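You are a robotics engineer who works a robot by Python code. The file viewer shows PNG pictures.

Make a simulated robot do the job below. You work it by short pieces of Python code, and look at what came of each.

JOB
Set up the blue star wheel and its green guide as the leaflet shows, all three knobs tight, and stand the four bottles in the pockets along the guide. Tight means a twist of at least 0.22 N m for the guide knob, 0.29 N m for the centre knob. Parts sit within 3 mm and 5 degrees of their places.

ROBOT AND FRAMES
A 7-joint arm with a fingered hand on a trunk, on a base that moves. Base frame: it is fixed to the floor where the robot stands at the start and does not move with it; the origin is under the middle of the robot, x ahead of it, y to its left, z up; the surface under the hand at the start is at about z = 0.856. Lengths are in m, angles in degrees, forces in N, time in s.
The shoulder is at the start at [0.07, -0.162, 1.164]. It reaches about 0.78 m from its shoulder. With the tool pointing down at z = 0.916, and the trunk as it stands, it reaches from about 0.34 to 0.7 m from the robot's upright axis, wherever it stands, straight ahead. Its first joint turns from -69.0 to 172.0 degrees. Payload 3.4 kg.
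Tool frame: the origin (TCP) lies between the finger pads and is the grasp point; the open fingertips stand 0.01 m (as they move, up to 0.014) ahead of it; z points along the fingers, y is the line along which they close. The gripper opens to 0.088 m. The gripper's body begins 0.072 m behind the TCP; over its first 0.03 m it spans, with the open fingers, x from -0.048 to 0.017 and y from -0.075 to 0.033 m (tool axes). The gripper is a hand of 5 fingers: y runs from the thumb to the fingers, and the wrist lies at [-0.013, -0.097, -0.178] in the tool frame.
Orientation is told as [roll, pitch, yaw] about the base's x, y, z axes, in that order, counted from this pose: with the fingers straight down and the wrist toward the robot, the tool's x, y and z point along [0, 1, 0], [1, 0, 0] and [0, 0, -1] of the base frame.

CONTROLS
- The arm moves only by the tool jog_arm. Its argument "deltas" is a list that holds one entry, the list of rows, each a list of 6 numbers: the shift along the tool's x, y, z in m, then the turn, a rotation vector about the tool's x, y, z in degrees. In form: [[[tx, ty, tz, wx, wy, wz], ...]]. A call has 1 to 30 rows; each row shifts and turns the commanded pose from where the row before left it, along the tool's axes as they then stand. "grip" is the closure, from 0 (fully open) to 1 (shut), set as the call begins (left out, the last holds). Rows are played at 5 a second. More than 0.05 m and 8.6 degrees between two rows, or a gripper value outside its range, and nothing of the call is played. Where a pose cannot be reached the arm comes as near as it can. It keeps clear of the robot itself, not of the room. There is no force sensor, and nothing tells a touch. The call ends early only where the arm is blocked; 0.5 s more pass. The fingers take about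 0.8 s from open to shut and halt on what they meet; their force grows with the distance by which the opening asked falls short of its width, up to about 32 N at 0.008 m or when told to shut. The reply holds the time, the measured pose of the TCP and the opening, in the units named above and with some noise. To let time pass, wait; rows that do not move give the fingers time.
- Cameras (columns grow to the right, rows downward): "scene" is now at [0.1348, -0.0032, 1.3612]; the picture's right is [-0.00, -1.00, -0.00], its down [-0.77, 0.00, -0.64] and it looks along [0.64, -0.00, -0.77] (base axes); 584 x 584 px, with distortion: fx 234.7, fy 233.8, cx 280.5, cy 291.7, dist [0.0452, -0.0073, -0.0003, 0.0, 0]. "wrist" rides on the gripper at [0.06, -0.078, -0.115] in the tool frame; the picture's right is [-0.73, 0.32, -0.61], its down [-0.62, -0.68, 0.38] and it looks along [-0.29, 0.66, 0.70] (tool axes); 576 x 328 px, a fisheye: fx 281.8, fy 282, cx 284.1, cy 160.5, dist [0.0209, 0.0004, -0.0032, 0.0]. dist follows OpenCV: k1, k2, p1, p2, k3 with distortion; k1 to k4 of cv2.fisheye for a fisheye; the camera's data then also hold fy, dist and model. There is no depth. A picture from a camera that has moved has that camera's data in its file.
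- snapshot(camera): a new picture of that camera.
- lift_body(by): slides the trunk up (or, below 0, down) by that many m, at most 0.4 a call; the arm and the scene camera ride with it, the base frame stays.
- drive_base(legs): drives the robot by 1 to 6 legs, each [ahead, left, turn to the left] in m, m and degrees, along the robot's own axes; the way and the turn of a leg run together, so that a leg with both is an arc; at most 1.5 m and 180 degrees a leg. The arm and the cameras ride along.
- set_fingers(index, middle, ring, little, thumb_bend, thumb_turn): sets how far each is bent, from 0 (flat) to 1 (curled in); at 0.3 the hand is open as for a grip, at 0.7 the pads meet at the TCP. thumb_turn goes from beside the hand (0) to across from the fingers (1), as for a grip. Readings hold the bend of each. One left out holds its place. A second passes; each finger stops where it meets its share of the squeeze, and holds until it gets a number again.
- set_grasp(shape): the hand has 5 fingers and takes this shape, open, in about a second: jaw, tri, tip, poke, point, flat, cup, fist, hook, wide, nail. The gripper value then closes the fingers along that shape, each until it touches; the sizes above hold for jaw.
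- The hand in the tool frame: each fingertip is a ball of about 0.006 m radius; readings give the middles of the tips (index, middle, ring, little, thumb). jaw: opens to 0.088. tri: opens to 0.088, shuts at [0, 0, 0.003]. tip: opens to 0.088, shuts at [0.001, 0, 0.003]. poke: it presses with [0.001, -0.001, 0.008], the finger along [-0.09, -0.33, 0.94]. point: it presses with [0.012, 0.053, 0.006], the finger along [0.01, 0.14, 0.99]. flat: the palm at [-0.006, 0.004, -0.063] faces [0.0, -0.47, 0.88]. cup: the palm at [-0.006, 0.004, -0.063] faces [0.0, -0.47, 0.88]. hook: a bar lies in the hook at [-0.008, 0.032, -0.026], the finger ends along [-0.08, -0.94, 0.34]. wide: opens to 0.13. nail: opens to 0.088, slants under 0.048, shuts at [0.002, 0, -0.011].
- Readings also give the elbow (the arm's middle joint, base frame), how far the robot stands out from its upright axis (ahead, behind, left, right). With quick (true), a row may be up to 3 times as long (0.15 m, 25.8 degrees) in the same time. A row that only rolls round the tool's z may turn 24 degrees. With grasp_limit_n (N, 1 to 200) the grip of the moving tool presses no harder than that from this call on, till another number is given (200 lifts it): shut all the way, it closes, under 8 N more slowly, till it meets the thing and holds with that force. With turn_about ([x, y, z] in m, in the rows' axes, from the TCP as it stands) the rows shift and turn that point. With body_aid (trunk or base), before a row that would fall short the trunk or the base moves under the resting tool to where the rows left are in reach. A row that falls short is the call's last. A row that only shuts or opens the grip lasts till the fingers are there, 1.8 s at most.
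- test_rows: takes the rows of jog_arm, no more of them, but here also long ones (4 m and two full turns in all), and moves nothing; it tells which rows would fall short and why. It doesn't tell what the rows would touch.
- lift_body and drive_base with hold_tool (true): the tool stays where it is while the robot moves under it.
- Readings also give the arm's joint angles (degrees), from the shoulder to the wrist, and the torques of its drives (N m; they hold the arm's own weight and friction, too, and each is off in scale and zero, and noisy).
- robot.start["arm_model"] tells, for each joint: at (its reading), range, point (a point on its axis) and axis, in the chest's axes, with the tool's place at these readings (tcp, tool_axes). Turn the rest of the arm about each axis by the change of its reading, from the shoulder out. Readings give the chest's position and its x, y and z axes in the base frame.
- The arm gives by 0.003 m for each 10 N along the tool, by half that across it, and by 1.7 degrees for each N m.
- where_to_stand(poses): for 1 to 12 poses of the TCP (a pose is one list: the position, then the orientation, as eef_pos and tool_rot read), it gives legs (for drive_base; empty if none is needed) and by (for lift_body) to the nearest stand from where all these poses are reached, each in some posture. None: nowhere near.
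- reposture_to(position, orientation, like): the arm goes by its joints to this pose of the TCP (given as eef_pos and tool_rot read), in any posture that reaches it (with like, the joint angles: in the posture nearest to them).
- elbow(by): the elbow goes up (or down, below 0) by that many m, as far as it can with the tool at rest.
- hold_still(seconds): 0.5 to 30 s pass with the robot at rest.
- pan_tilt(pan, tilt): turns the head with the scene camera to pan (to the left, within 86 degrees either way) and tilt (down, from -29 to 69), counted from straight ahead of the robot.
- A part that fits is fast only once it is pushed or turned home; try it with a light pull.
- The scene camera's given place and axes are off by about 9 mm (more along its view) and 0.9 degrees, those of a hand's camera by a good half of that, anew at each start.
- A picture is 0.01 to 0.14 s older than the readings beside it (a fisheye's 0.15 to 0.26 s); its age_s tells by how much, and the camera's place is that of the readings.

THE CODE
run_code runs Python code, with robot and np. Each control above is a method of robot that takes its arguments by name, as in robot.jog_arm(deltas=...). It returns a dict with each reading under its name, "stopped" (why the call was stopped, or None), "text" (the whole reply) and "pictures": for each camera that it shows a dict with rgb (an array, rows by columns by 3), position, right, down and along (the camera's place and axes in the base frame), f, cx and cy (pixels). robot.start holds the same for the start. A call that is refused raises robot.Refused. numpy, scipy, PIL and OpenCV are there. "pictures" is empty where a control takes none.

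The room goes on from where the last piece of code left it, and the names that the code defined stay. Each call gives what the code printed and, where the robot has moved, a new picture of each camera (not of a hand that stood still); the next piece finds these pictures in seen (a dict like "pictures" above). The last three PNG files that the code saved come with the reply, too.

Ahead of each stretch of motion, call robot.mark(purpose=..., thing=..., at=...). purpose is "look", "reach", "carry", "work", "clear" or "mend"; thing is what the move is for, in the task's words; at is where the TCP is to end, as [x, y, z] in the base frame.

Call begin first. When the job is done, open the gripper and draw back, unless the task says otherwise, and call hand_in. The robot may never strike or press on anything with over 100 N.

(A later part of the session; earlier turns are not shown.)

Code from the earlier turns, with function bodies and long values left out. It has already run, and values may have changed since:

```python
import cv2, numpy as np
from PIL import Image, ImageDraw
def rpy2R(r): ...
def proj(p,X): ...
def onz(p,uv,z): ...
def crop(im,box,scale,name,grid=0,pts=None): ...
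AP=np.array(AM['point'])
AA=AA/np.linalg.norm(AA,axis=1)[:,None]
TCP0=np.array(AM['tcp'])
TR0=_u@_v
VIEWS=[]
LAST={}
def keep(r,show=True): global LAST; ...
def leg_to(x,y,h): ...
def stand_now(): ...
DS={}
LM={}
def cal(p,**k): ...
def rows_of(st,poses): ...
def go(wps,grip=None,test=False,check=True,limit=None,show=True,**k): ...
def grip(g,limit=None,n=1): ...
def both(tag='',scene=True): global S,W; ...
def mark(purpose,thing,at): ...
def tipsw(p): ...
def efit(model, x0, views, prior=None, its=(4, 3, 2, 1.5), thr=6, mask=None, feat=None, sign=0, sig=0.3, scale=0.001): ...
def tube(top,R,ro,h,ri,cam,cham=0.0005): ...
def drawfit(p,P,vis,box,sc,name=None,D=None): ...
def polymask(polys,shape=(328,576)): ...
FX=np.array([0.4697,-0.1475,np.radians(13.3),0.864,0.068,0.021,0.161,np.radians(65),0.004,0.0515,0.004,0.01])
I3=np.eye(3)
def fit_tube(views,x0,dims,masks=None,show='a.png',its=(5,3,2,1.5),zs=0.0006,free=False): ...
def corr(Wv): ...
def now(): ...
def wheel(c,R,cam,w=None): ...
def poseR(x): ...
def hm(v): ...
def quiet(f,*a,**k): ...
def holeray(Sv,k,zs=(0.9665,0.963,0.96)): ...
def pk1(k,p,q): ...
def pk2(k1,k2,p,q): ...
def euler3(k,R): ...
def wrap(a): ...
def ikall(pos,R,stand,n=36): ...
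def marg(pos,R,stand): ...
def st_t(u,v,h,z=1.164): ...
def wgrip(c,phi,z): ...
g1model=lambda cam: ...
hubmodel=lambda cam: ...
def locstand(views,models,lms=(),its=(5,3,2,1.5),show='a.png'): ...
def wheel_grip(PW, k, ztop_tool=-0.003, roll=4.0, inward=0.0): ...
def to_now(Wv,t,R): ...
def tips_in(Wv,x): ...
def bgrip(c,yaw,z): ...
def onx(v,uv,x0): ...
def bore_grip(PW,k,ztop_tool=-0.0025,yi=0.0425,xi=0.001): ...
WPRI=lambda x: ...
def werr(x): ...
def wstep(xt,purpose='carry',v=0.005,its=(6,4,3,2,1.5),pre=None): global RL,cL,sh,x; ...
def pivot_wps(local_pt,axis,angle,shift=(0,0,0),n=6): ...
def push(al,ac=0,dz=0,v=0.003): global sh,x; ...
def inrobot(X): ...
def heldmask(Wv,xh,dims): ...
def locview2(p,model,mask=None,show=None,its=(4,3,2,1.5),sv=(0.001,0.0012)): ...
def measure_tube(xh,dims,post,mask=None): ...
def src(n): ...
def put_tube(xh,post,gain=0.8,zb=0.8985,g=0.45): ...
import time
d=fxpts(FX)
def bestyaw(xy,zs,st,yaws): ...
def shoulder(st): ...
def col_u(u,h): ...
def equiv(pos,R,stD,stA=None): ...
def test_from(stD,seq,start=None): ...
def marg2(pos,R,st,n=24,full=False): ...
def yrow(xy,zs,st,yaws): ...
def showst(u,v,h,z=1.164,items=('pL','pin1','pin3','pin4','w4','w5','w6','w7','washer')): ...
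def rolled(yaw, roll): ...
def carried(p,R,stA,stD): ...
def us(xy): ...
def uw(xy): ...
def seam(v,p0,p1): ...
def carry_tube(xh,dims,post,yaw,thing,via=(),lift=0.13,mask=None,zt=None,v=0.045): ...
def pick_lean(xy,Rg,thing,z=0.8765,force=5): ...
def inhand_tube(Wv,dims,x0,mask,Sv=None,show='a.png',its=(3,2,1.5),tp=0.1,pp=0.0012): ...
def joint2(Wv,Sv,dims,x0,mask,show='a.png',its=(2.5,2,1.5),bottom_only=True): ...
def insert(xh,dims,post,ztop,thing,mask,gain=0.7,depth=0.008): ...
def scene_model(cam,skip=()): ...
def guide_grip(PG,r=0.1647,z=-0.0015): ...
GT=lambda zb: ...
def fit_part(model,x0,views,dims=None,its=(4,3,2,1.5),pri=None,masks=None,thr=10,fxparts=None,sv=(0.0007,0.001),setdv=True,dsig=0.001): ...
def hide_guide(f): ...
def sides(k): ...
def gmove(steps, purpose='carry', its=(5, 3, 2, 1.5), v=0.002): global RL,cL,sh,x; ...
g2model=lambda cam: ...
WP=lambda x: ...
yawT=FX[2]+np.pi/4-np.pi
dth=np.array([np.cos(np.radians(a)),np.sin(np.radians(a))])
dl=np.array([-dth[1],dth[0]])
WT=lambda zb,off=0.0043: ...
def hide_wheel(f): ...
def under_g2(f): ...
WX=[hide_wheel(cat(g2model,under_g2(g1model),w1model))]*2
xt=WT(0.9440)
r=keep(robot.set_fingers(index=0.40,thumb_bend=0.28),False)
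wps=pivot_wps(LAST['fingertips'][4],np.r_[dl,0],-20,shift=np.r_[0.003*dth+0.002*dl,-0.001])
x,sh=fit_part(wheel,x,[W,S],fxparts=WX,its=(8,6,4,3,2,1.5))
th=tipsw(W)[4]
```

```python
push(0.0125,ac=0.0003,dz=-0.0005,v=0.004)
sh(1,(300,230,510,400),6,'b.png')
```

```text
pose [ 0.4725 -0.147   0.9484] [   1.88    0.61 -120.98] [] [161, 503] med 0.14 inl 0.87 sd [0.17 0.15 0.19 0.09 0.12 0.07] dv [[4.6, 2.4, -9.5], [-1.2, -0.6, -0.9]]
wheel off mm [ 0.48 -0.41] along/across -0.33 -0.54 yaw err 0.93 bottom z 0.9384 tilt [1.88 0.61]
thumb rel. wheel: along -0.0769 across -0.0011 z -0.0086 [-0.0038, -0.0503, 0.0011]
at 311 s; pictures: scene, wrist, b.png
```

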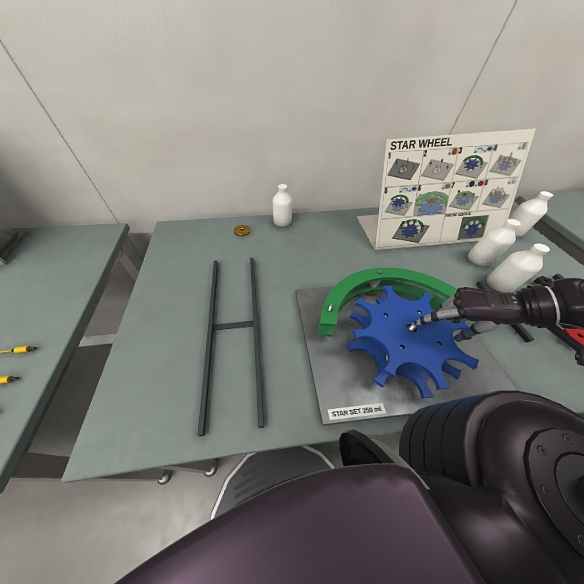

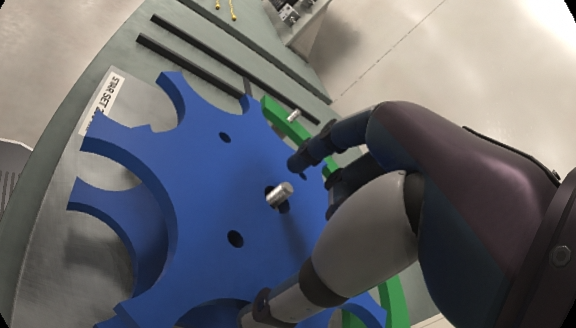

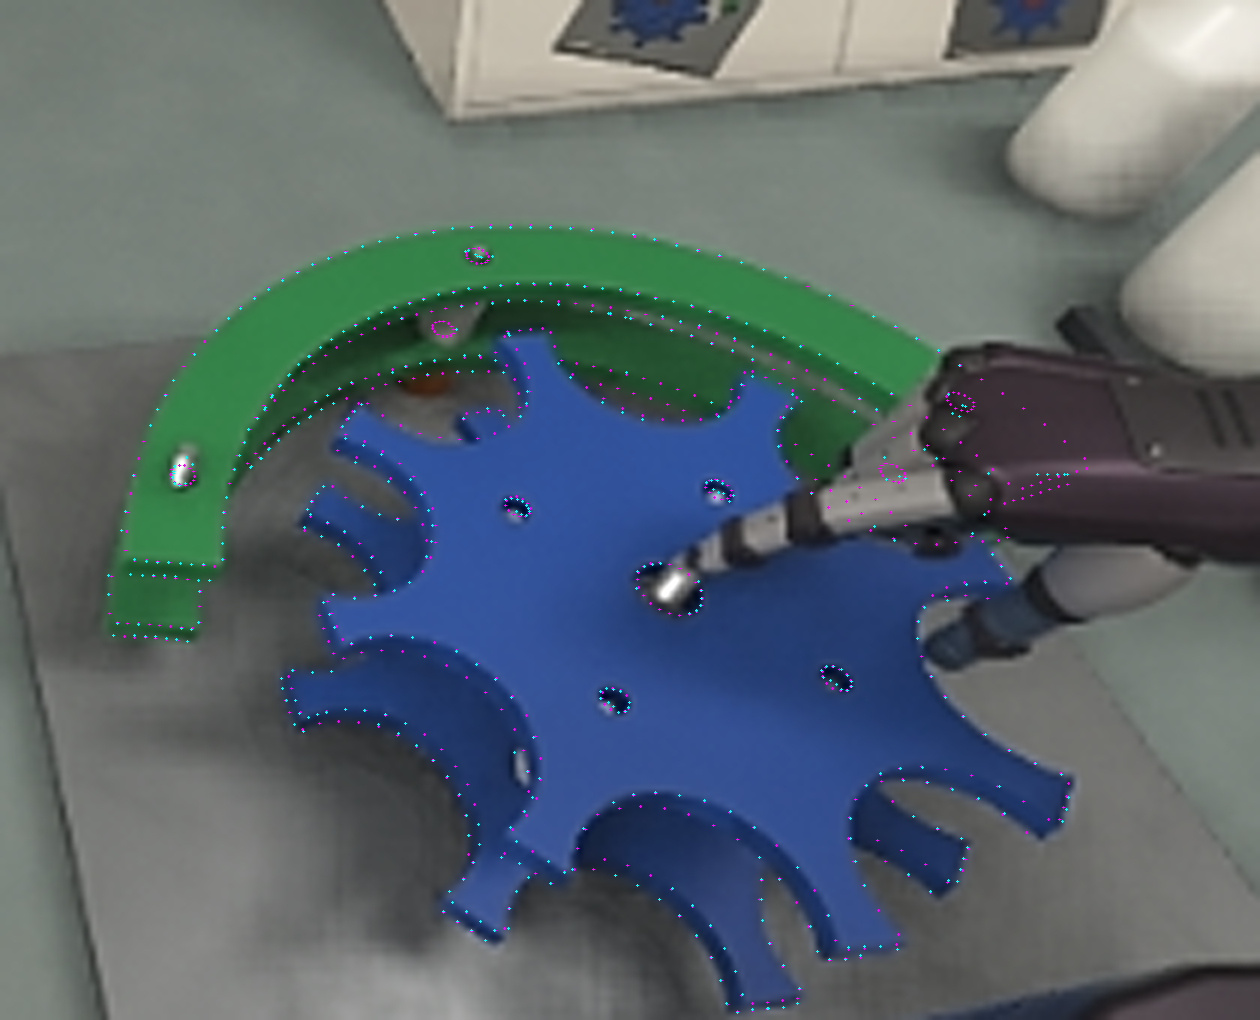

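```python
keep(robot.hold_still(seconds=0.5),False); both('hold')
x0=np.r_[FX[:2],0.945,0,0,yawT]
x,sh=fit_part(wheel,x0,[W,S],fxparts=WX,its=(10,8,6,4,3,2,1.5)); werr(x); print(tips_in(W,x)[[0,4]])
sh(0,(0,0,576,328),2,'a.png'); sh(1,(300,230,510,400),6,'b.png')
```

```text
views W 235 S 236
pose [ 0.4714 -0.1467  0.9408] [   0.03   -0.03 -121.6 ] [] [188, 520] med 0.11 inl 0.90 sd [0.1  0.11 0.1  0.06 0.06 0.05] dv [[1.0, 1.7, 0.4], [-0.0, -0.3, -0.4]]
wheel off mm [-0.57 -0.11] along/across -0.2 0.54 yaw err 0.31 bottom z 0.9308 tilt [ 0.03 -0.03]
[[ 0.0004 -0.0081  0.0362]
 [ 0.0752  0.0317  0.0076]]
at 311 s; pictures: scene, wrist, a.png, b.png
```

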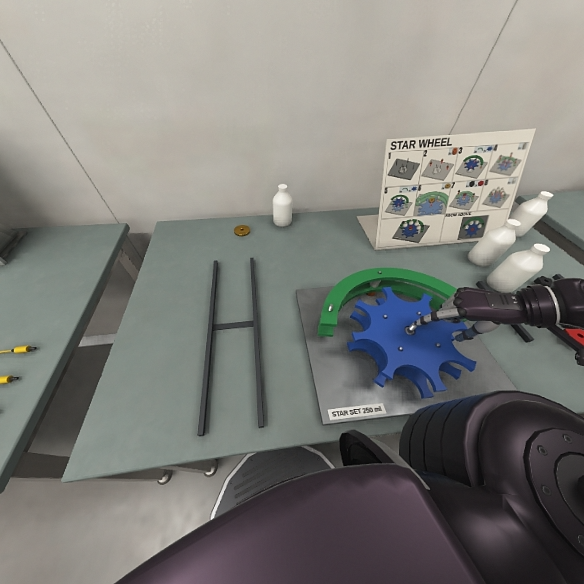

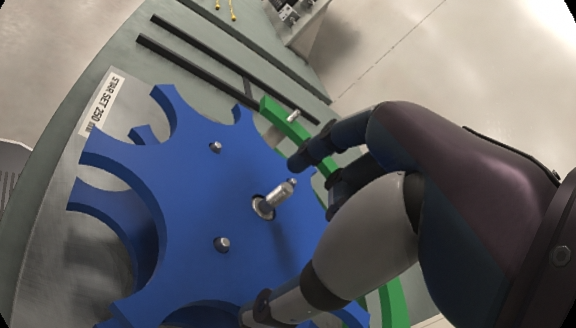

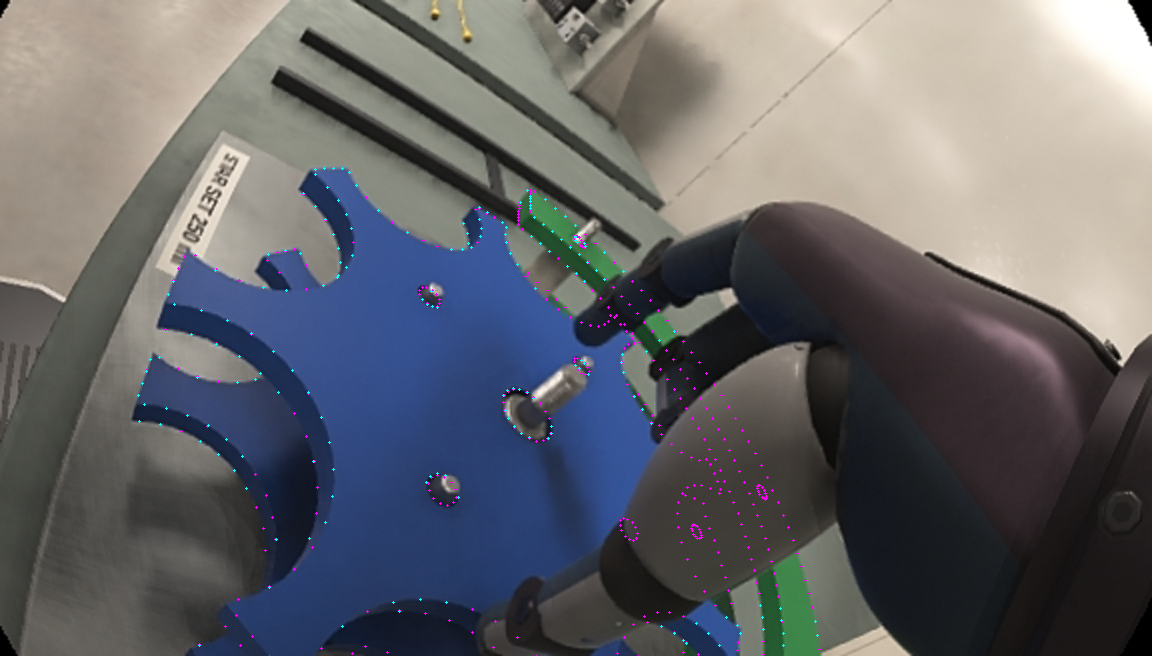

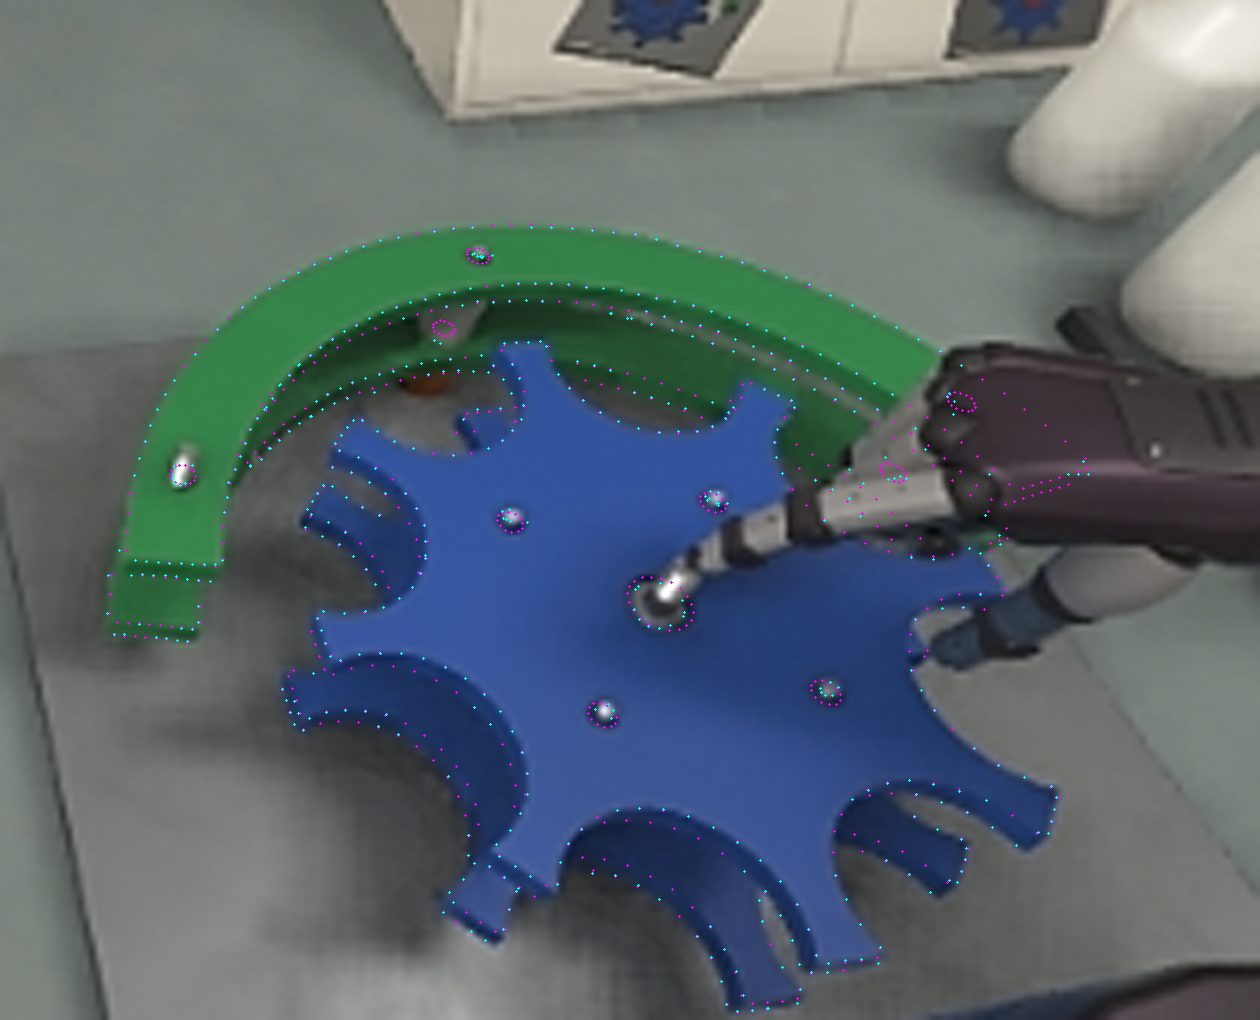

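```python
PW2=x.copy(); w2model=lambda cam:wheel(PW2[:3],poseR(PW2),cam)
vs=[VIEWS[158],VIEWS[160],VIEWS[164],VIEWS[191],VIEWS[148]]
c0=onz(cal(VIEWS[160]),np.array([[82,163]]),0.859); print(c0)
def mwash(x,j,p): return tube(x[:3],I3,x[3],x[4],x[5],p['position'])
cv=[cal(v) for v in vs]
xw,info=efit(mwash,np.r_[c0,0.026,0.006,0.0055],cv,its=(8,6,4,3,2,1.5))
print(xw,info['n'],info['med'],info['sd']*1000)
ims=[]
for j,p in enumerate(cv):
    P,T,v=mwash(xw,j,p); c=proj(p,xw[:3])[0].round(); h=80 if j<2 else 32; im=drawfit(p,P,v,(c[0]-h,c[1]-h,c[0]+h,c[1]+h),240/h,D=info['D'][j])
    o=np.zeros((480,480,3),np.uint8); o[:im.shape[0],:im.shape[1]]=im[:480,:480]; ims.append(o)
ims.append(ims[0]*0); Image.fromarray(np.vstack([np.hstack(ims[:3]),np.hstack(ims[3:])])).save('a.png')
```

```text
[0.8662 0.2988 0.859 ]
[0.8663 0.2992 0.8585 0.0276 0.0065 0.0057] 300 0.27436492266428736 [0.0558 0.0331 0.1665 0.0443 0.226  0.0491]
at 311 s; pictures: a.png
```

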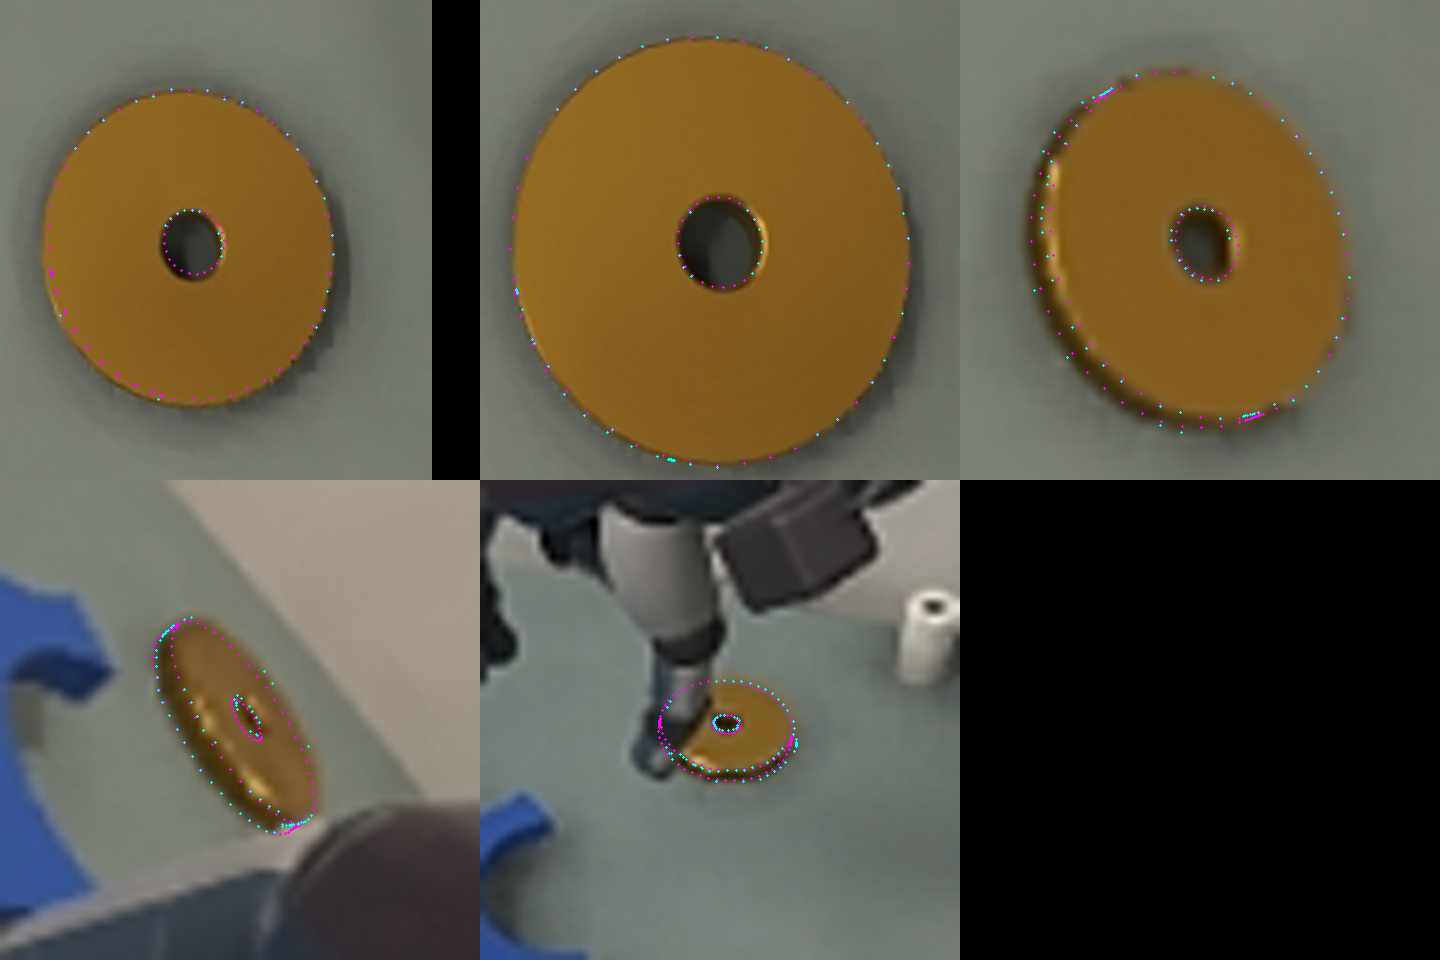

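```python
WS=np.array([0.0276,0.006,0.0057]); LM['washer']=np.array([0.8663,0.2992,0.8585])
stD2=st_t(-0.06,0.30,29.8); st=stand_now(); dv_=np.array(stD2[:2])-st[:2]; print(dv_)
Rw_=rpy2R((0,0,42)); print([marg2(np.r_[LM['washer'][:2],z],Rw_,stD2) for z in (0.86,0.92,1.0)])
p,R=now(); hv=np.r_[LM['washer'][:2]-dv_,0.94]
wps=[(p+[0,-0.003,0.045],R),(np.r_[0.55,0.0,1.02],(0,0,65)),(hv+[-0.03,-0.04,0.04],Rw_),(hv,Rw_)]
go(wps,test=True,v=0.045)
mark('reach','brass washer',np.r_[LM['washer'][:2],0.861]); go(wps,v=0.045)
r=keep(robot.drive_base(legs=[leg_to(*stD2[:3])])); print(r['robot x, y, heading'],stD2)
CURSTAND=5; DS[5]=DS[4].copy()
keep(robot.set_grasp(shape='tri'),False); both('washer_hover')
xo=fit_tube([W],LM['washer'],WS,masks=[hm(W)],its=(8,5,3,2,1.5),zs=0.0005)
```

```text
[0.1039 0.0407]
[43, 39, 34]
16 rows: every row is in reach
t 315.4 at [0.7611 0.2603 0.9421] [ 0.02 -0.21 42.17] err mm [-1.2  1.8  2.1] deg [ 0.15 -0.14  0.17] w 0.0751 
   q [76.7, 27.3, -70.7, 55.4, 63.4, -57.7, 15.6] el [0.5267, -0.0099, 1.1108] tq [13.93, 1.24, 2.44, 2.24, -0.19, 0.53, 0.15]
t 317.2 pos [0.8707, 0.2989, 0.9431] rot [0.1, -0.2, 41.9] w 0.0751 q [76.7, 27.4, -70.7, 55.4, 63.4, -57.7, 15.6] stop None
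[0.1924, 0.0945, 30.0] (np.float64(0.18764636220984568), np.float64(0.09524549455912293), 29.8, 1.164)
views W 237 S 238
tube [0.8654 0.2972 0.8631] 82 0.13 0.95 [0.12 0.05 0.32]
at 318 s; pictures: scene, wrist, a.png
```

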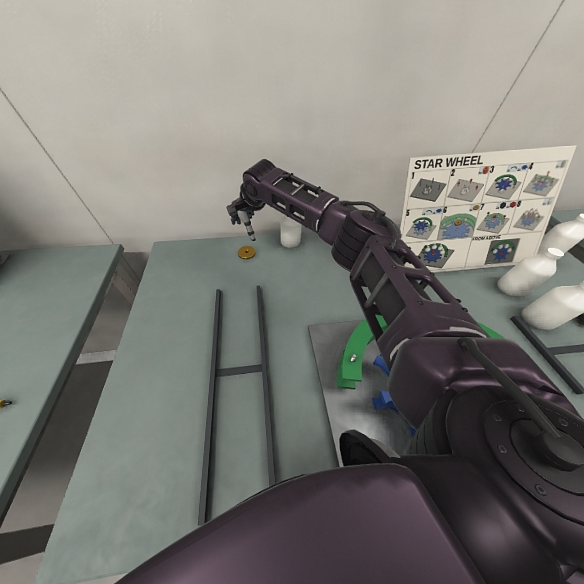

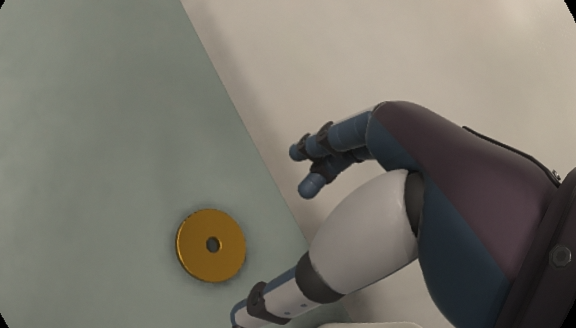

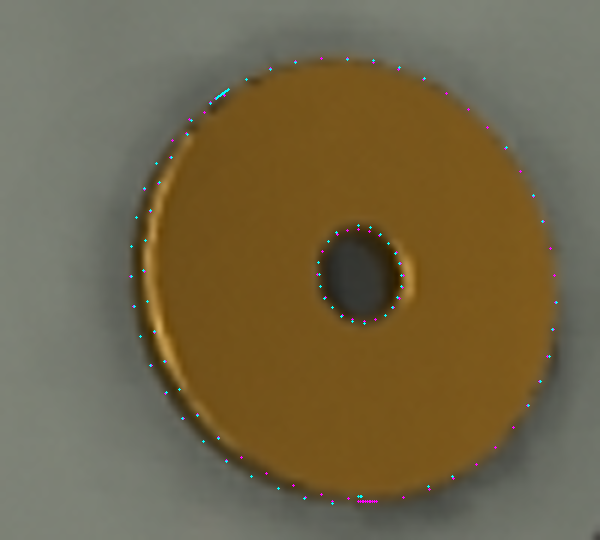

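```python
print(LAST['fingertips']); V1=W
p,R=now(); tg=np.r_[0.866,0.298,0.888]
mark('reach','brass washer',tg); go([(tg+[0,0,0.02],Rw_),(tg,Rw_)],grip=0.18,v=0.02,blend=0.01); both('washer_near')
print(LAST['fingertips'])
cv=[cal(v) for v in (V1,W,S)]
xw,info=efit(mwash,np.r_[0.8657,0.298,0.860,WS],cv,its=(8,6,4,3,2,1.5),mask=[hm(V1),hm(W),None])
print(xw,info['n'],info['med'],info['sd']*1000)
for r_ in (0.0275,0.028): xo=fit_tube([W],xw[:3],[r_,0.006,0.0057],masks=[hm(W)],its=(5,3,2,1.5),zs=0.01)
```

```text
[[0.0078, 0.0495, 0.0039], [-0.0076, 0.0419, 0.0043], [-0.0215, -0.005, -0.0508], [-0.0306, -0.0066, -0.0552], [-0.0015, -0.0504, 0.0014]]
t 319.6 at [0.8665 0.2991 0.887 ] [ 0.01 -0.15 41.96] err mm [ 0.5  1.1 -1. ] deg [ 0.11 -0.1  -0.04] w 0.072 
   q [71.3, 25.6, -70.9, 52.1, 61.0, -51.7, 15.1] el [0.6246, 0.034, 1.0829] tq [14.36, 1.0, 2.36, 2.48, -0.19, 0.55, 0.15]
views W 239 S 240
[[0.0076, 0.0424, 0.0033], [-0.0072, 0.042, 0.004], [-0.0213, -0.0061, -0.0471], [-0.0307, -0.0072, -0.0516], [0.0005, -0.0424, 0.0017]]
[0.8678 0.2976 0.8585 0.0282 0.0067 0.0058] 228 0.19456652547580447 [0.1743 0.0373 0.2965 0.0589 0.1903 0.0479]
tube [0.865  0.2977 0.8627] 69 0.18 0.97 [0.12 0.05 0.19]
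tube [0.8665 0.2977 0.8603] 73 0.19 0.97 [0.12 0.05 0.2 ]
at 320 s; pictures: scene, wrist, a.png
```

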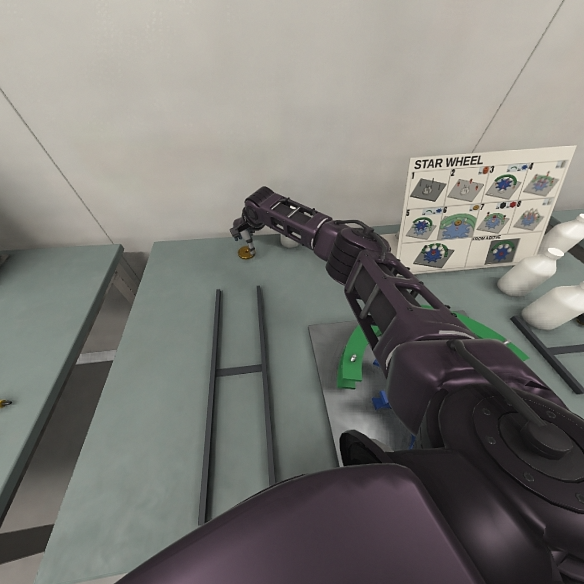

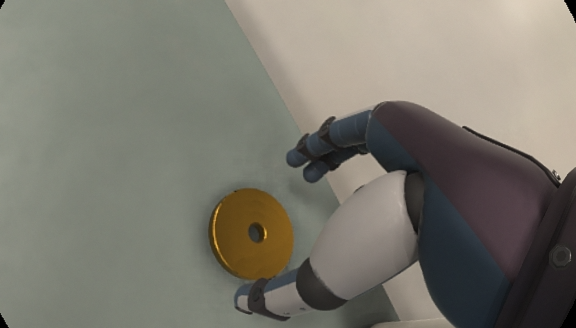

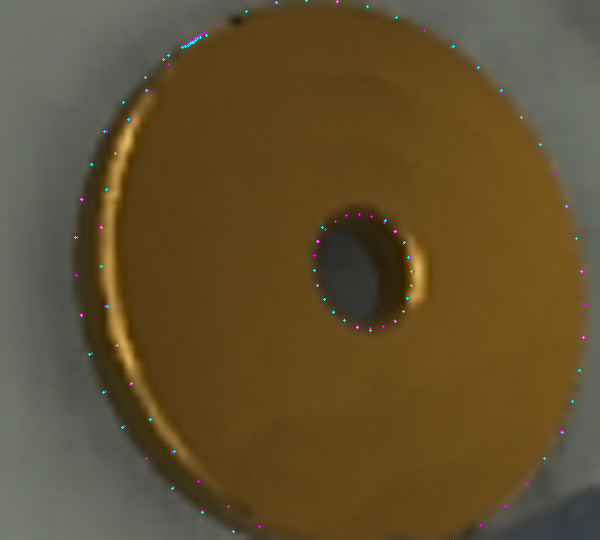

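```python
WS=np.array([0.028,0.0065,0.0057]); xo=np.array([0.8668,0.2977,0.8598])
Rg=rpy2R((0,-1.0,42)); tg=np.r_[xo[:2],0.8610]-Rg@np.array([0.0002,-0.0005,0])+corr(W)
mark('reach','brass washer',tg); go([(tg+[0,0,0.012],Rg),(tg,Rg)],v=0.01,vend=0.003,blend=0.004); both('washer_at')
print(LAST['fingertips'],tipsw(W)[[0,1,4]])
xo=fit_tube([W],xo,WS,masks=[hm(W)],its=(5,3,2,1.5),zs=0.01,show=None)
crop(W['rgb'],(170,110,370,328),5,'a.png')
```

```text
t 321.1 at [0.8663 0.297  0.862 ] [-0.17 -0.51 42.07] err mm [-1.  -0.9  0.9] deg [-0.45  0.25  0.07] w 0.0724 
   q [68.9, 24.7, -70.8, 49.8, 60.2, -48.4, 14.0] el [0.6217, 0.0374, 1.0729] tq [13.76, 1.5, 2.22, 2.31, -0.13, 0.61, 0.16]
views W 241 S 242
[[0.0076, 0.0424, 0.0033], [-0.0072, 0.042, 0.004], [-0.0213, -0.0061, -0.0471], [-0.0307, -0.0072, -0.0516], [0.0003, -0.0431, 0.003]] [[0.8927 0.3311 0.859 ]
 [0.9024 0.3198 0.8584]
 [0.8342 0.2684 0.8586]]
tube [0.8664 0.2963 0.8592] 66 0.2 0.98 [0.12 0.05 0.19]
at 321 s; pictures: scene, wrist, a.png
```

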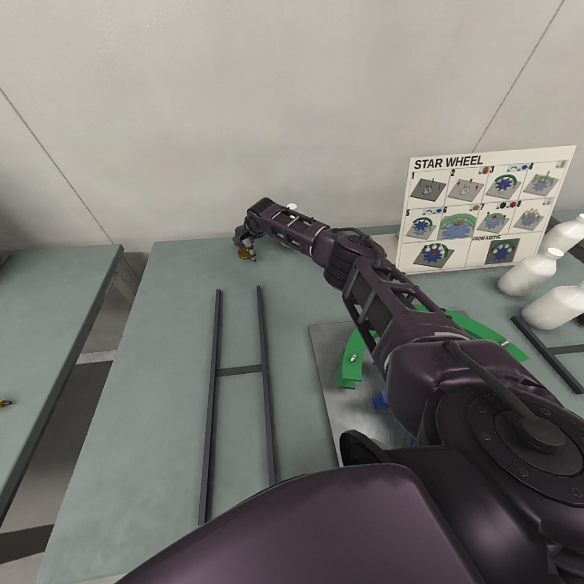

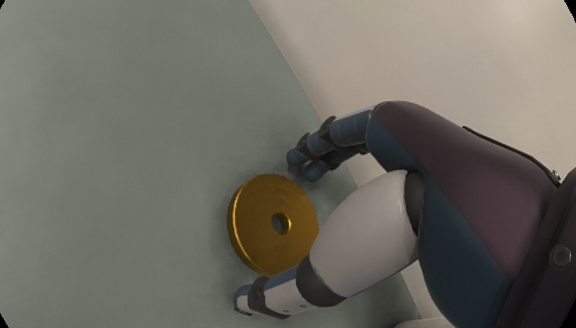

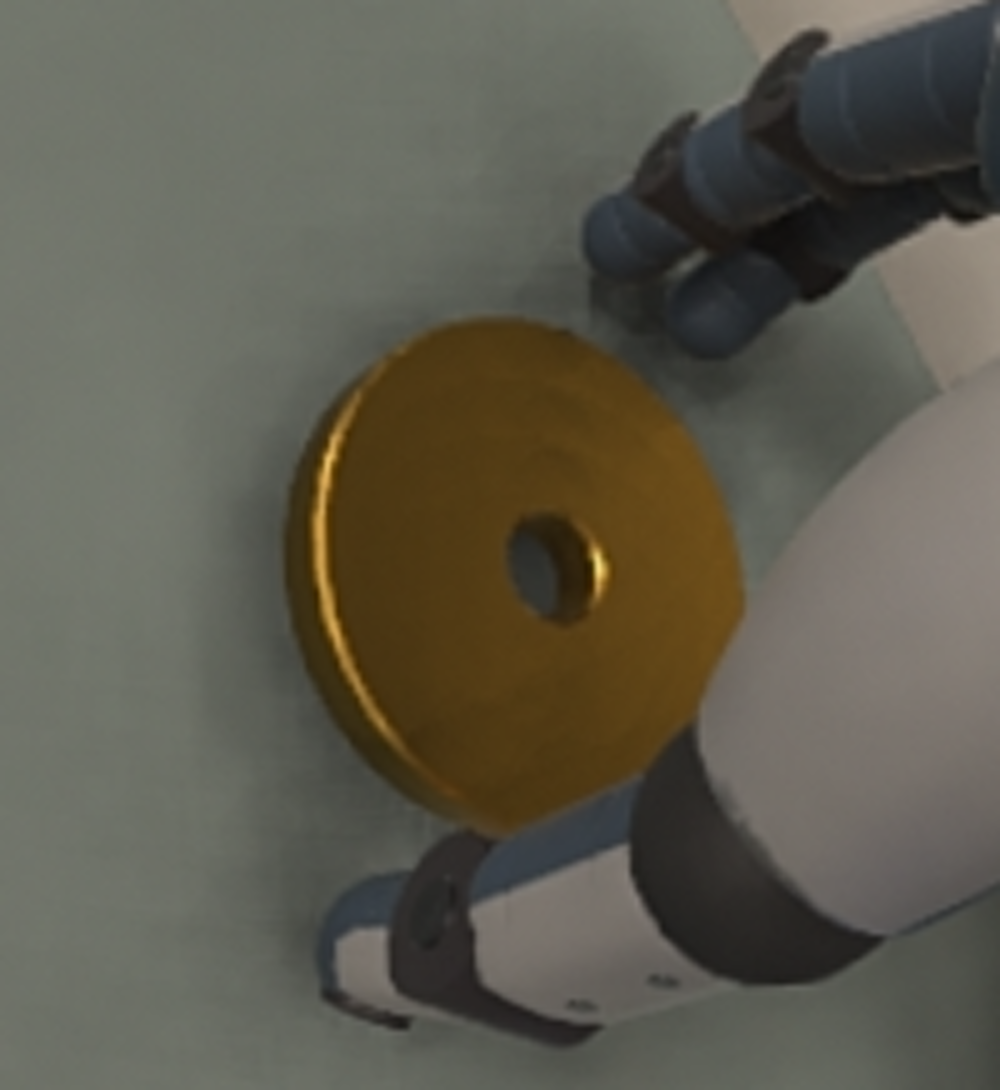

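```python
p,R=now(); tg=p+[0,-0.0003,-0.0016]; mark('reach','brass washer',tg); go([(tg,R)],v=0.002,vend=0.002)
print(LAST['fingertips']); grip(1.0,8); both('washer_grip')
print(tipsw(W)[[0,1,4]])
xo=fit_tube([W],xo,WS,masks=[hm(W)],its=(7,5,3,2,1.5),zs=0.01,show=None)
crop(W['rgb'],(170,110,370,328),5,'a.png')
```

```text
t 321.8 at [0.8662 0.2962 0.8603] [-0.27 -0.53 41.98] err mm [-0.2 -0.5 -0.1] deg [-0.07 -0.08 -0.09] w 0.0724 
   q [68.7, 24.7, -70.8, 49.8, 60.1, -48.2, 14.1] el [0.6241, 0.0347, 1.071] tq [13.84, 1.01, 2.1, 2.53, -0.18, 0.68, 0.12]
[[0.0076, 0.0424, 0.0033], [-0.0072, 0.042, 0.004], [-0.0213, -0.0061, -0.0471], [-0.0307, -0.0072, -0.0516], [0.0003, -0.0431, 0.003]]
grip 1.0 w 0.0497 tips [[0.0067, 0.0309, 0.0039], [-0.0082, 0.031, 0.003], [-0.0212, -0.0063, -0.0501], [-0.0299, -0.007, -0.0545], [-0.0002, -0.0316, 0.003]] bend [0.47, 0.47, 0.98, 0.99, 0.48, 1.0] None
views W 243 S 244
[[0.8849 0.3215 0.8566]
 [0.8949 0.3105 0.8576]
 [0.8431 0.2746 0.8569]]
tube [0.8668 0.2956 0.8582] 41 0.27 0.85 [0.22 0.07 0.32]
at 324 s; pictures: scene, wrist, a.png
```

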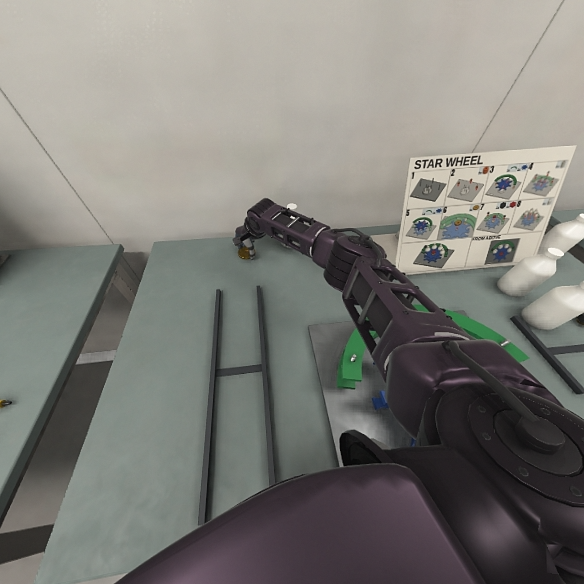

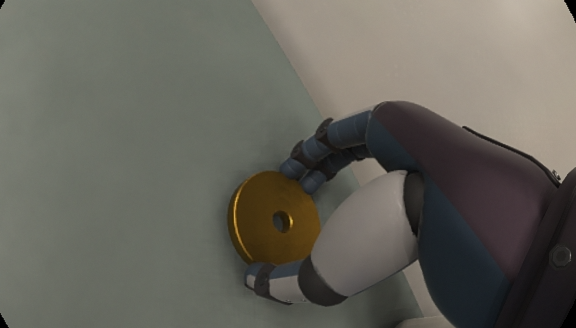

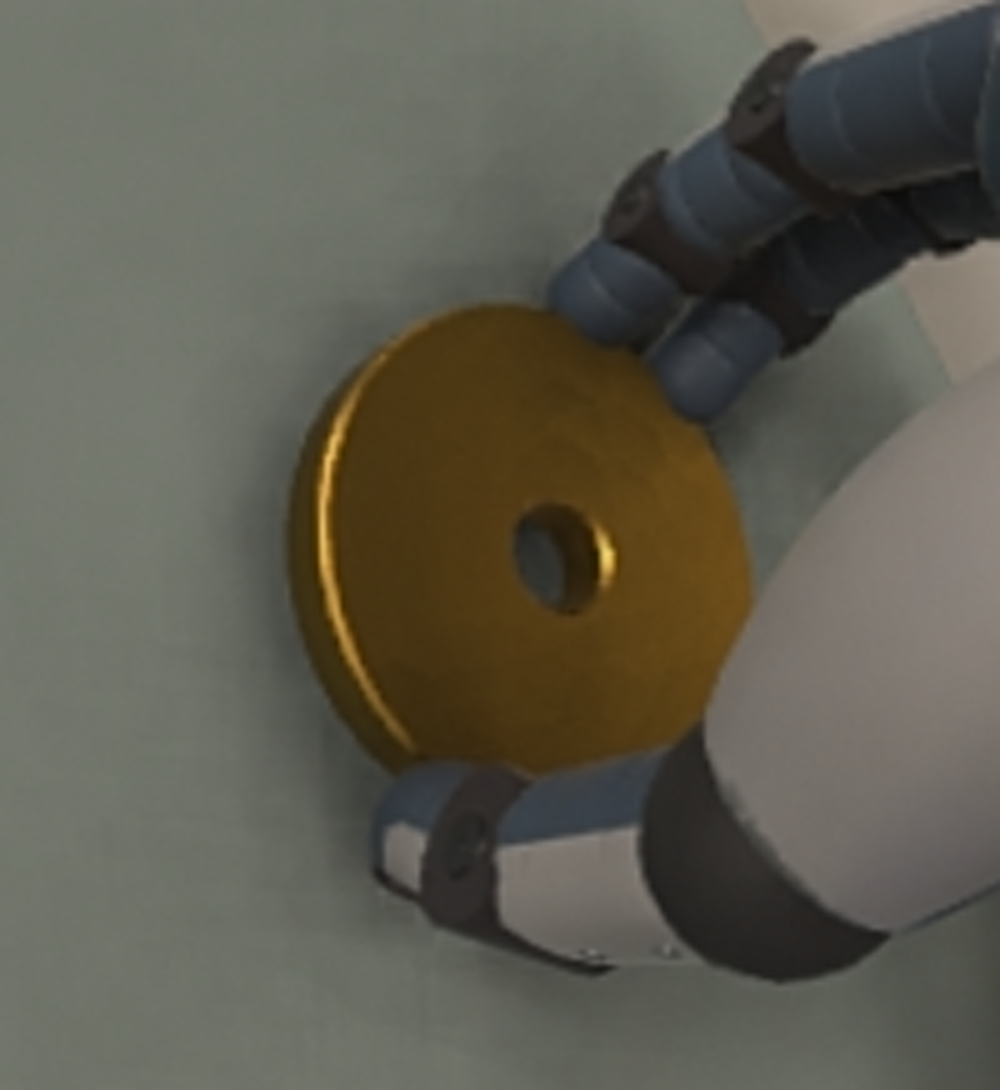

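```python
THW=polymask([[(243,328),(243,268),(255,260),(290,262),(308,252),(316,215),(345,182),(300,196),(285,180),(277,165),(320,115),(400,95),(576,160),(576,328)]])
TILT0=np.zeros(2)
xh0=inhand_tube(W,WS,[0,0,0.002,0,0],THW,its=(7,5,3,2,1.5),show=None,pp=0.002)
p,R=now(); mark('carry','brass washer',np.r_[FX[:2],0.949]); go([(p+[0,0,0.022],R)],v=0.007,vend=0.004); both('washer_lift',False)
print(LAST['fingertips'])
xh=inhand_tube(W,WS,xh0,THW,its=(7,5,3,2,1.5),show=None,pp=0.002)
crop(W['rgb'],(170,110,370,328),5,'a.png')
```

```text
in hand [-0.0001  0.0004  0.0016] [-0.1  -0.54] 43 0.18 0.86 [0.24 0.34 0.54]
t 324.9 at [0.8656 0.2981 0.8813] [-0.29 -0.54 42.04] err mm [-0.8  2.3 -1. ] deg [ 0.01 -0.03  0.04] w 0.0497 
   q [70.3, 25.9, -70.3, 52.9, 59.7, -51.1, 15.5] el [0.6245, 0.0286, 1.0804] tq [15.26, 1.37, 2.75, 2.32, -0.08, 0.72, 0.1]
views W 245 S 244
[[0.0067, 0.0309, 0.0039], [-0.0082, 0.031, 0.003], [-0.0216, -0.0051, -0.0548], [-0.0318, -0.0051, -0.0591], [-0.0002, -0.0316, 0.003]]
in hand [-0.0011  0.0013  0.0037] [1.88 0.37] 33 0.06 0.94 [0.18 0.36 0.48]
at 325 s; pictures: scene, wrist, a.png
```

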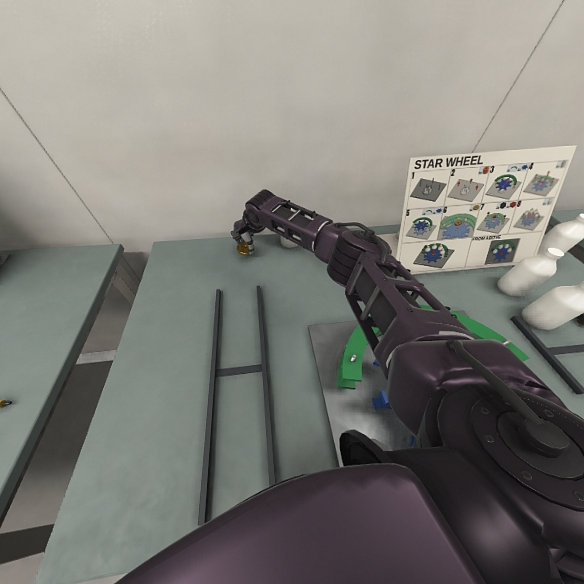

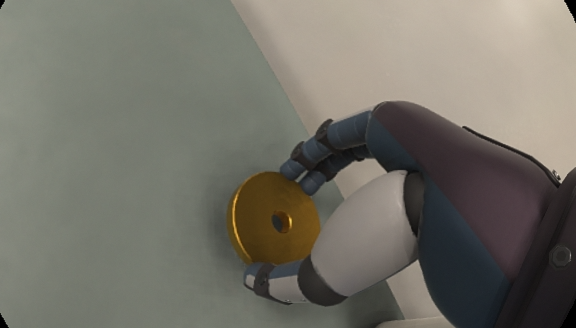

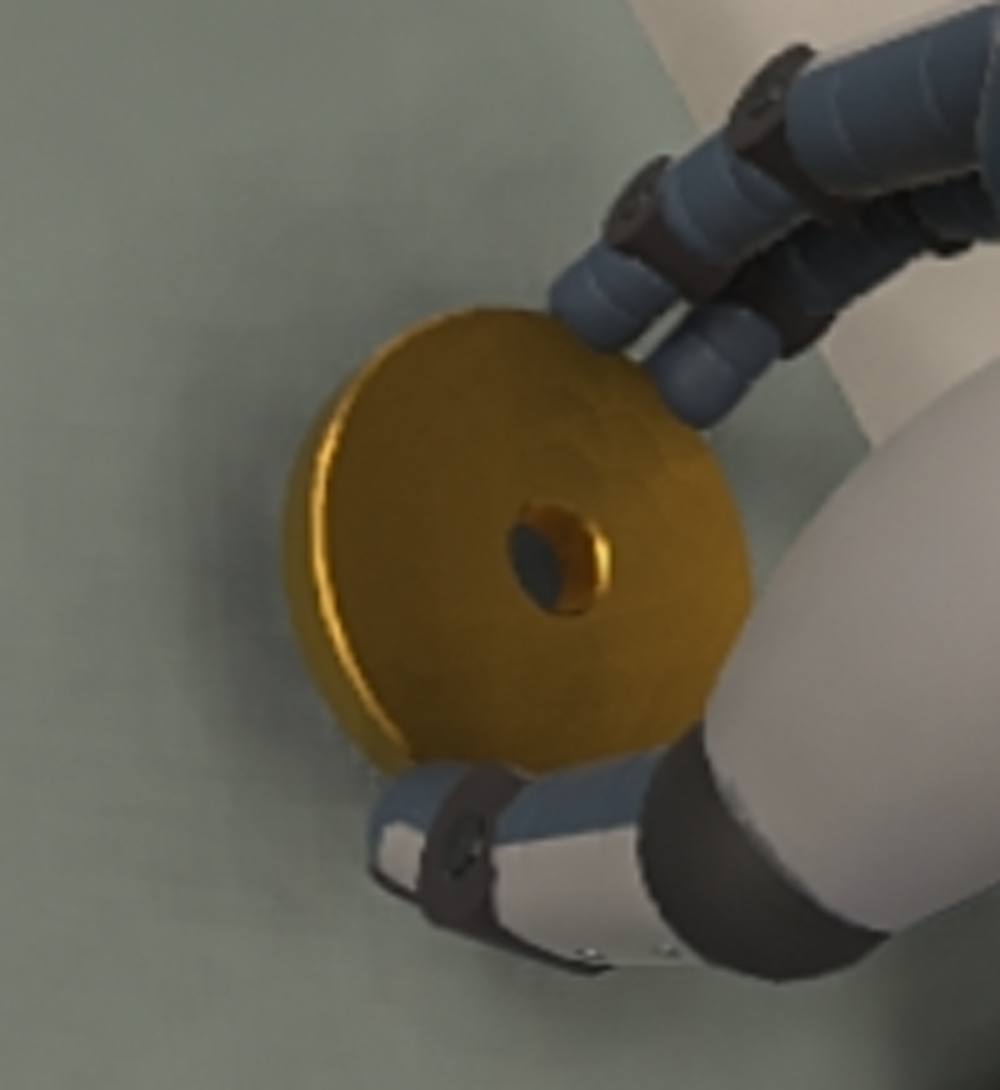

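```python
print('j7 axis in tool',TR0.T@AA[6],'point',TR0.T@(AP[6]-TCP0))
def tr(seq_equiv):
    rows=rows_of(NOW0,seq_equiv)
    return robot.test_rows(deltas=[[list(map(float,r)) for r in rows]])['text']
NOW0=now(); STA=stand_now()
def yaw_reach(xyz,stD,y0,step,n=24):
    seq=[equiv(xyz,(0,0,y0),stD,STA)]+[equiv(xyz,(0,0,y0+step*k),stD,STA) for k in range(1,n+1)]
    return tr(seq)
t0=time.time()
for z in (1.164,1.30,1.42):
    stD=st_t(-0.2,0.05,13,z)
    print(z,yaw_reach(np.r_[d['hub'],0.965],stD,90,-15,20)[:420]); print('   ',yaw_reach(np.r_[d['hub'],0.965],stD,90,15,14)[:420])
print(time.time()-t0)
```

```text
j7 axis in tool [0.0001 0.6018 0.7987] point [-0.0126 -0.0638 -0.134 ]
1.164 would fall short: row 4, 5, 6, 7, 8, 9, 10, 14, 15, 16, 17, 18, 19, 20, 21 (row 4: joint 4 at its end (1 is at the shoulder); short by 0.002 m and 8.0 degrees; another posture of the arm reaches the last pose; with body_aid the robot looks for a place from which the rows are in reach)
fingertips at the last pose, as now bent (base frame): [[0.503, 0.231, 0.965], [0.506, 0.246, 0.966], [0.544, 0.25, 1.025], [0.546, 0.
    would fall short: row 14, 15 (row 14: joint 6, 7 at its end (1 is at the shoulder); short by 0.001 m and 15.0 degrees; another posture of the arm reaches the last pose; with body_aid the robot looks for a place from which the rows are in reach)
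fingertips at the last pose, as now bent (base frame): [[0.562, 0.215, 0.965], [0.552, 0.204, 0.966], [0.516, 0.219, 1.024], [0.509, 0.211, 1.028], [0.512, 0.252, 0.967]]
1.3 would fall short: row 9, 10, 11, 12, 13, 14, 15, 16, 17, 18, 19, 20, 21 (row 9: joint 6, 7 at its end (1 is at the shoulder); short by 0.002 m and 4.0 degrees; another posture of the arm reaches the last pose; with body_aid the robot looks for a place from which the rows are in reach)
fingertips at the last pose, as now bent (base frame): [[0.503, 0.232, 0.829], [0.506, 0.246, 0.83], [0.544, 0.25, 0.889], [0.547, 0.2
    every row is in reach
fingertips at the last pose, as now bent (base frame): [[0.562, 0.215, 0.829], [0.552, 0.204, 0.83], [0.517, 0.219, 0.888], [0.51, 0.212, 0.892], [0.512, 0.253, 0.831]]
1.42 would fall short: row 9, 10, 11, 12, 13, 14, 15, 16, 17, 18, 19, 20, 21 (row 9: the arm would meet the robot's body; short by 0.0 m and 6.0 degrees; another posture of the arm reaches the last pose; with body_aid the robot looks for a place from which the rows are in reach)
fingertips at the last pose, as now bent (base frame): [[0.503, 0.233, 0.709], [0.507, 0.247, 0.71], [0.545, 0.251, 0.769], [0.547, 0.261, 0.773]
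    every row is in reach
fingertips at the last pose, as now bent (base frame): [[0.562, 0.216, 0.709], [0.552, 0.205, 0.71], [0.517, 0.22, 0.768], [0.51, 0.213, 0.772], [0.512, 0.253, 0.711]]
4.403025388717651
at 325 s; pictures: scene, wrist
```

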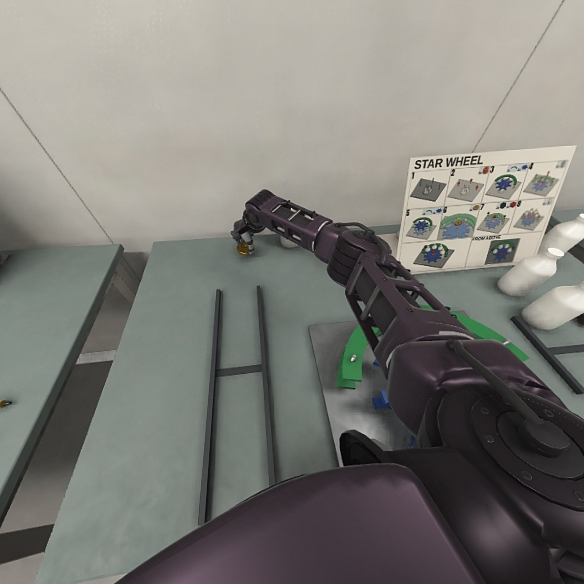

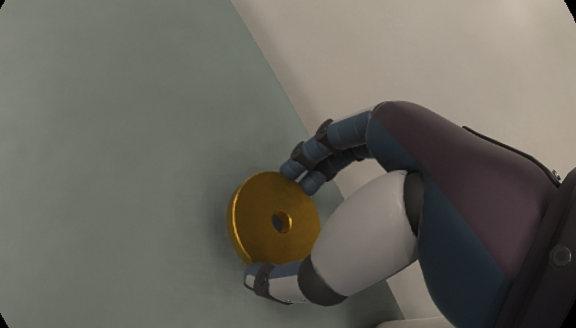

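```python
import re
def first_short(txt):
    if txt.startswith('every row'): return None,''
    m=re.search(r'\(row (\d+): ([^;]*);',txt); return int(m.group(1)),m.group(2)[:28]
def yr(xyz,stD,y0=100):
    a,wa=first_short(yaw_reach(xyz,stD,y0,-15,14)); b,wb=first_short(yaw_reach(xyz,stD,y0,15,16))
    lo=y0-15*14 if a is None else y0-15*(a-2); hi=y0+15*16 if b is None else y0+15*(b-2)
    return lo,hi,wa,wb
for (u,v,z) in ((-0.2,0.05,1.30),(-0.16,0.05,1.30),(-0.2,0.12,1.30),(-0.2,0.05,1.36),(-0.24,0.05,1.28),(-0.2,0.05,1.24)):
    stD=st_t(u,v,13,z); print(u,v,z)
    for k in ('pL','hub','pR'): print('    ',k,yr(np.r_[d[k],0.962],stD))
    print('    picks',[{y:m for y,m in yrow(xy,(0.872,),stD,range(-60,121,30)).items() if m>5} for xy in ((0.544,-0.5455),(0.455,-0.558),(0.709,-0.565))])
```

```text
-0.2 0.05 1.3
     pL (-50, 190, 'joint 2, 6 at its end (1 is ', 'joint 3, 5, 6 at its end (1 ')
     hub (-20, 295, 'joint 6, 7 at its end (1 is ', 'joint 3, 7 at its end (1 is ')
     pR (-80, 235, 'joint 6, 7 at its end (1 is ', 'joint 6, 7 at its end (1 is ')
    picks [{-60: 13, -30: 13, 90: 14}, {90: 8, 120: 15}, {-60: 31, -30: 45, 0: 49}]
-0.16 0.05 1.3
     pL (-50, 220, 'joint 2, 6 at its end (1 is ', 'joint 2, 3, 6 at its end (1 ')
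     hub (25, 340, 'joint 3, 4, 6 at its end (1 ', '')
     pR (-50, 265, 'joint 6, 7 at its end (1 is ', 'joint 6, 7 at its end (1 is ')
    picks [{-60: 12, -30: 22, 90: 18, 120: 7}, {-60: 14, 120: 18}, {-60: 29, -30: 44, 0: 60, 30: 35}]
-0.2 0.12 1.3
     pL (-80, 205, 'joint 3, 7 at its end (1 is ', 'joint 3, 6 at its end (1 is ')
     hub (-5, 295, 'joint 3, 6 at its end (1 is ', 'joint 3, 7 at its end (1 is ')
     pR (-95, 220, 'joint 6, 7 at its end (1 is ', 'joint 6, 7 at its end (1 is ')
    picks [{-60: 28, -30: 49, 60: 19}, {30: 7}, {-60: 21, -30: 29}]
-0.2 0.05 1.36
     pL (-50, 175, 'joint 2, 6 at its end (1 is ', 'joint 3, 5, 6 at its end (1 ')
     hub (-20, 295, 'joint 6, 7 at its end (1 is ', 'joint 3, 7 at its end (1 is ')
     pR (-80, 235, 'joint 6, 7 at its end (1 is ', 'joint 6, 7 at its end (1 is ')
    picks [{-60: 21, -30: 38, 90: 10}, {-60: 17, 120: 12}, {-60: 31, -30: 40, 0: 23}]
-0.24 0.05 1.28
     pL (-50, 160, 'joint 2, 6 at its end (1 is ', 'joint 5, 6 at its end (1 is ')
     hub (-50, 265, 'joint 6, 7 at its end (1 is ', 'joint 6, 7 at its end (1 is ')
     pR (-110, 175, '', 'joint 3, 6 at its end (1 is ')
    picks [{-60: 13, -30: 33, 0: 14, 30: 19, 60: 13, 90: 10}, {-60: 10, 90: 6, 120: 11}, {-60: 31, -30: 45, 0: 38}]
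-0.2 0.05 1.24
     pL (-50, 175, 'the arm would meet the robot', 'joint 5, 6 at its end (1 is ')
     hub (-20, 280, 'joint 6, 7 at its end (1 is ', 'joint 6, 7 at its end (1 is ')
     pR (-80, 220, 'joint 3, 7 at its end (1 is ', 'joint 3, 6, 7 at its end (1 ')
    picks [{-60: 11, -30: 18, 0: 8, 30: 23, 60: 14, 90: 16}, {-60: 9, -30: 18, 0: 13, 30: 19, 60: 17, 90: 14, 120: 8}, {-60: 20, -30: 40, 0: 55, 30: 35}]
at 325 s; pictures: scene, wrist
```

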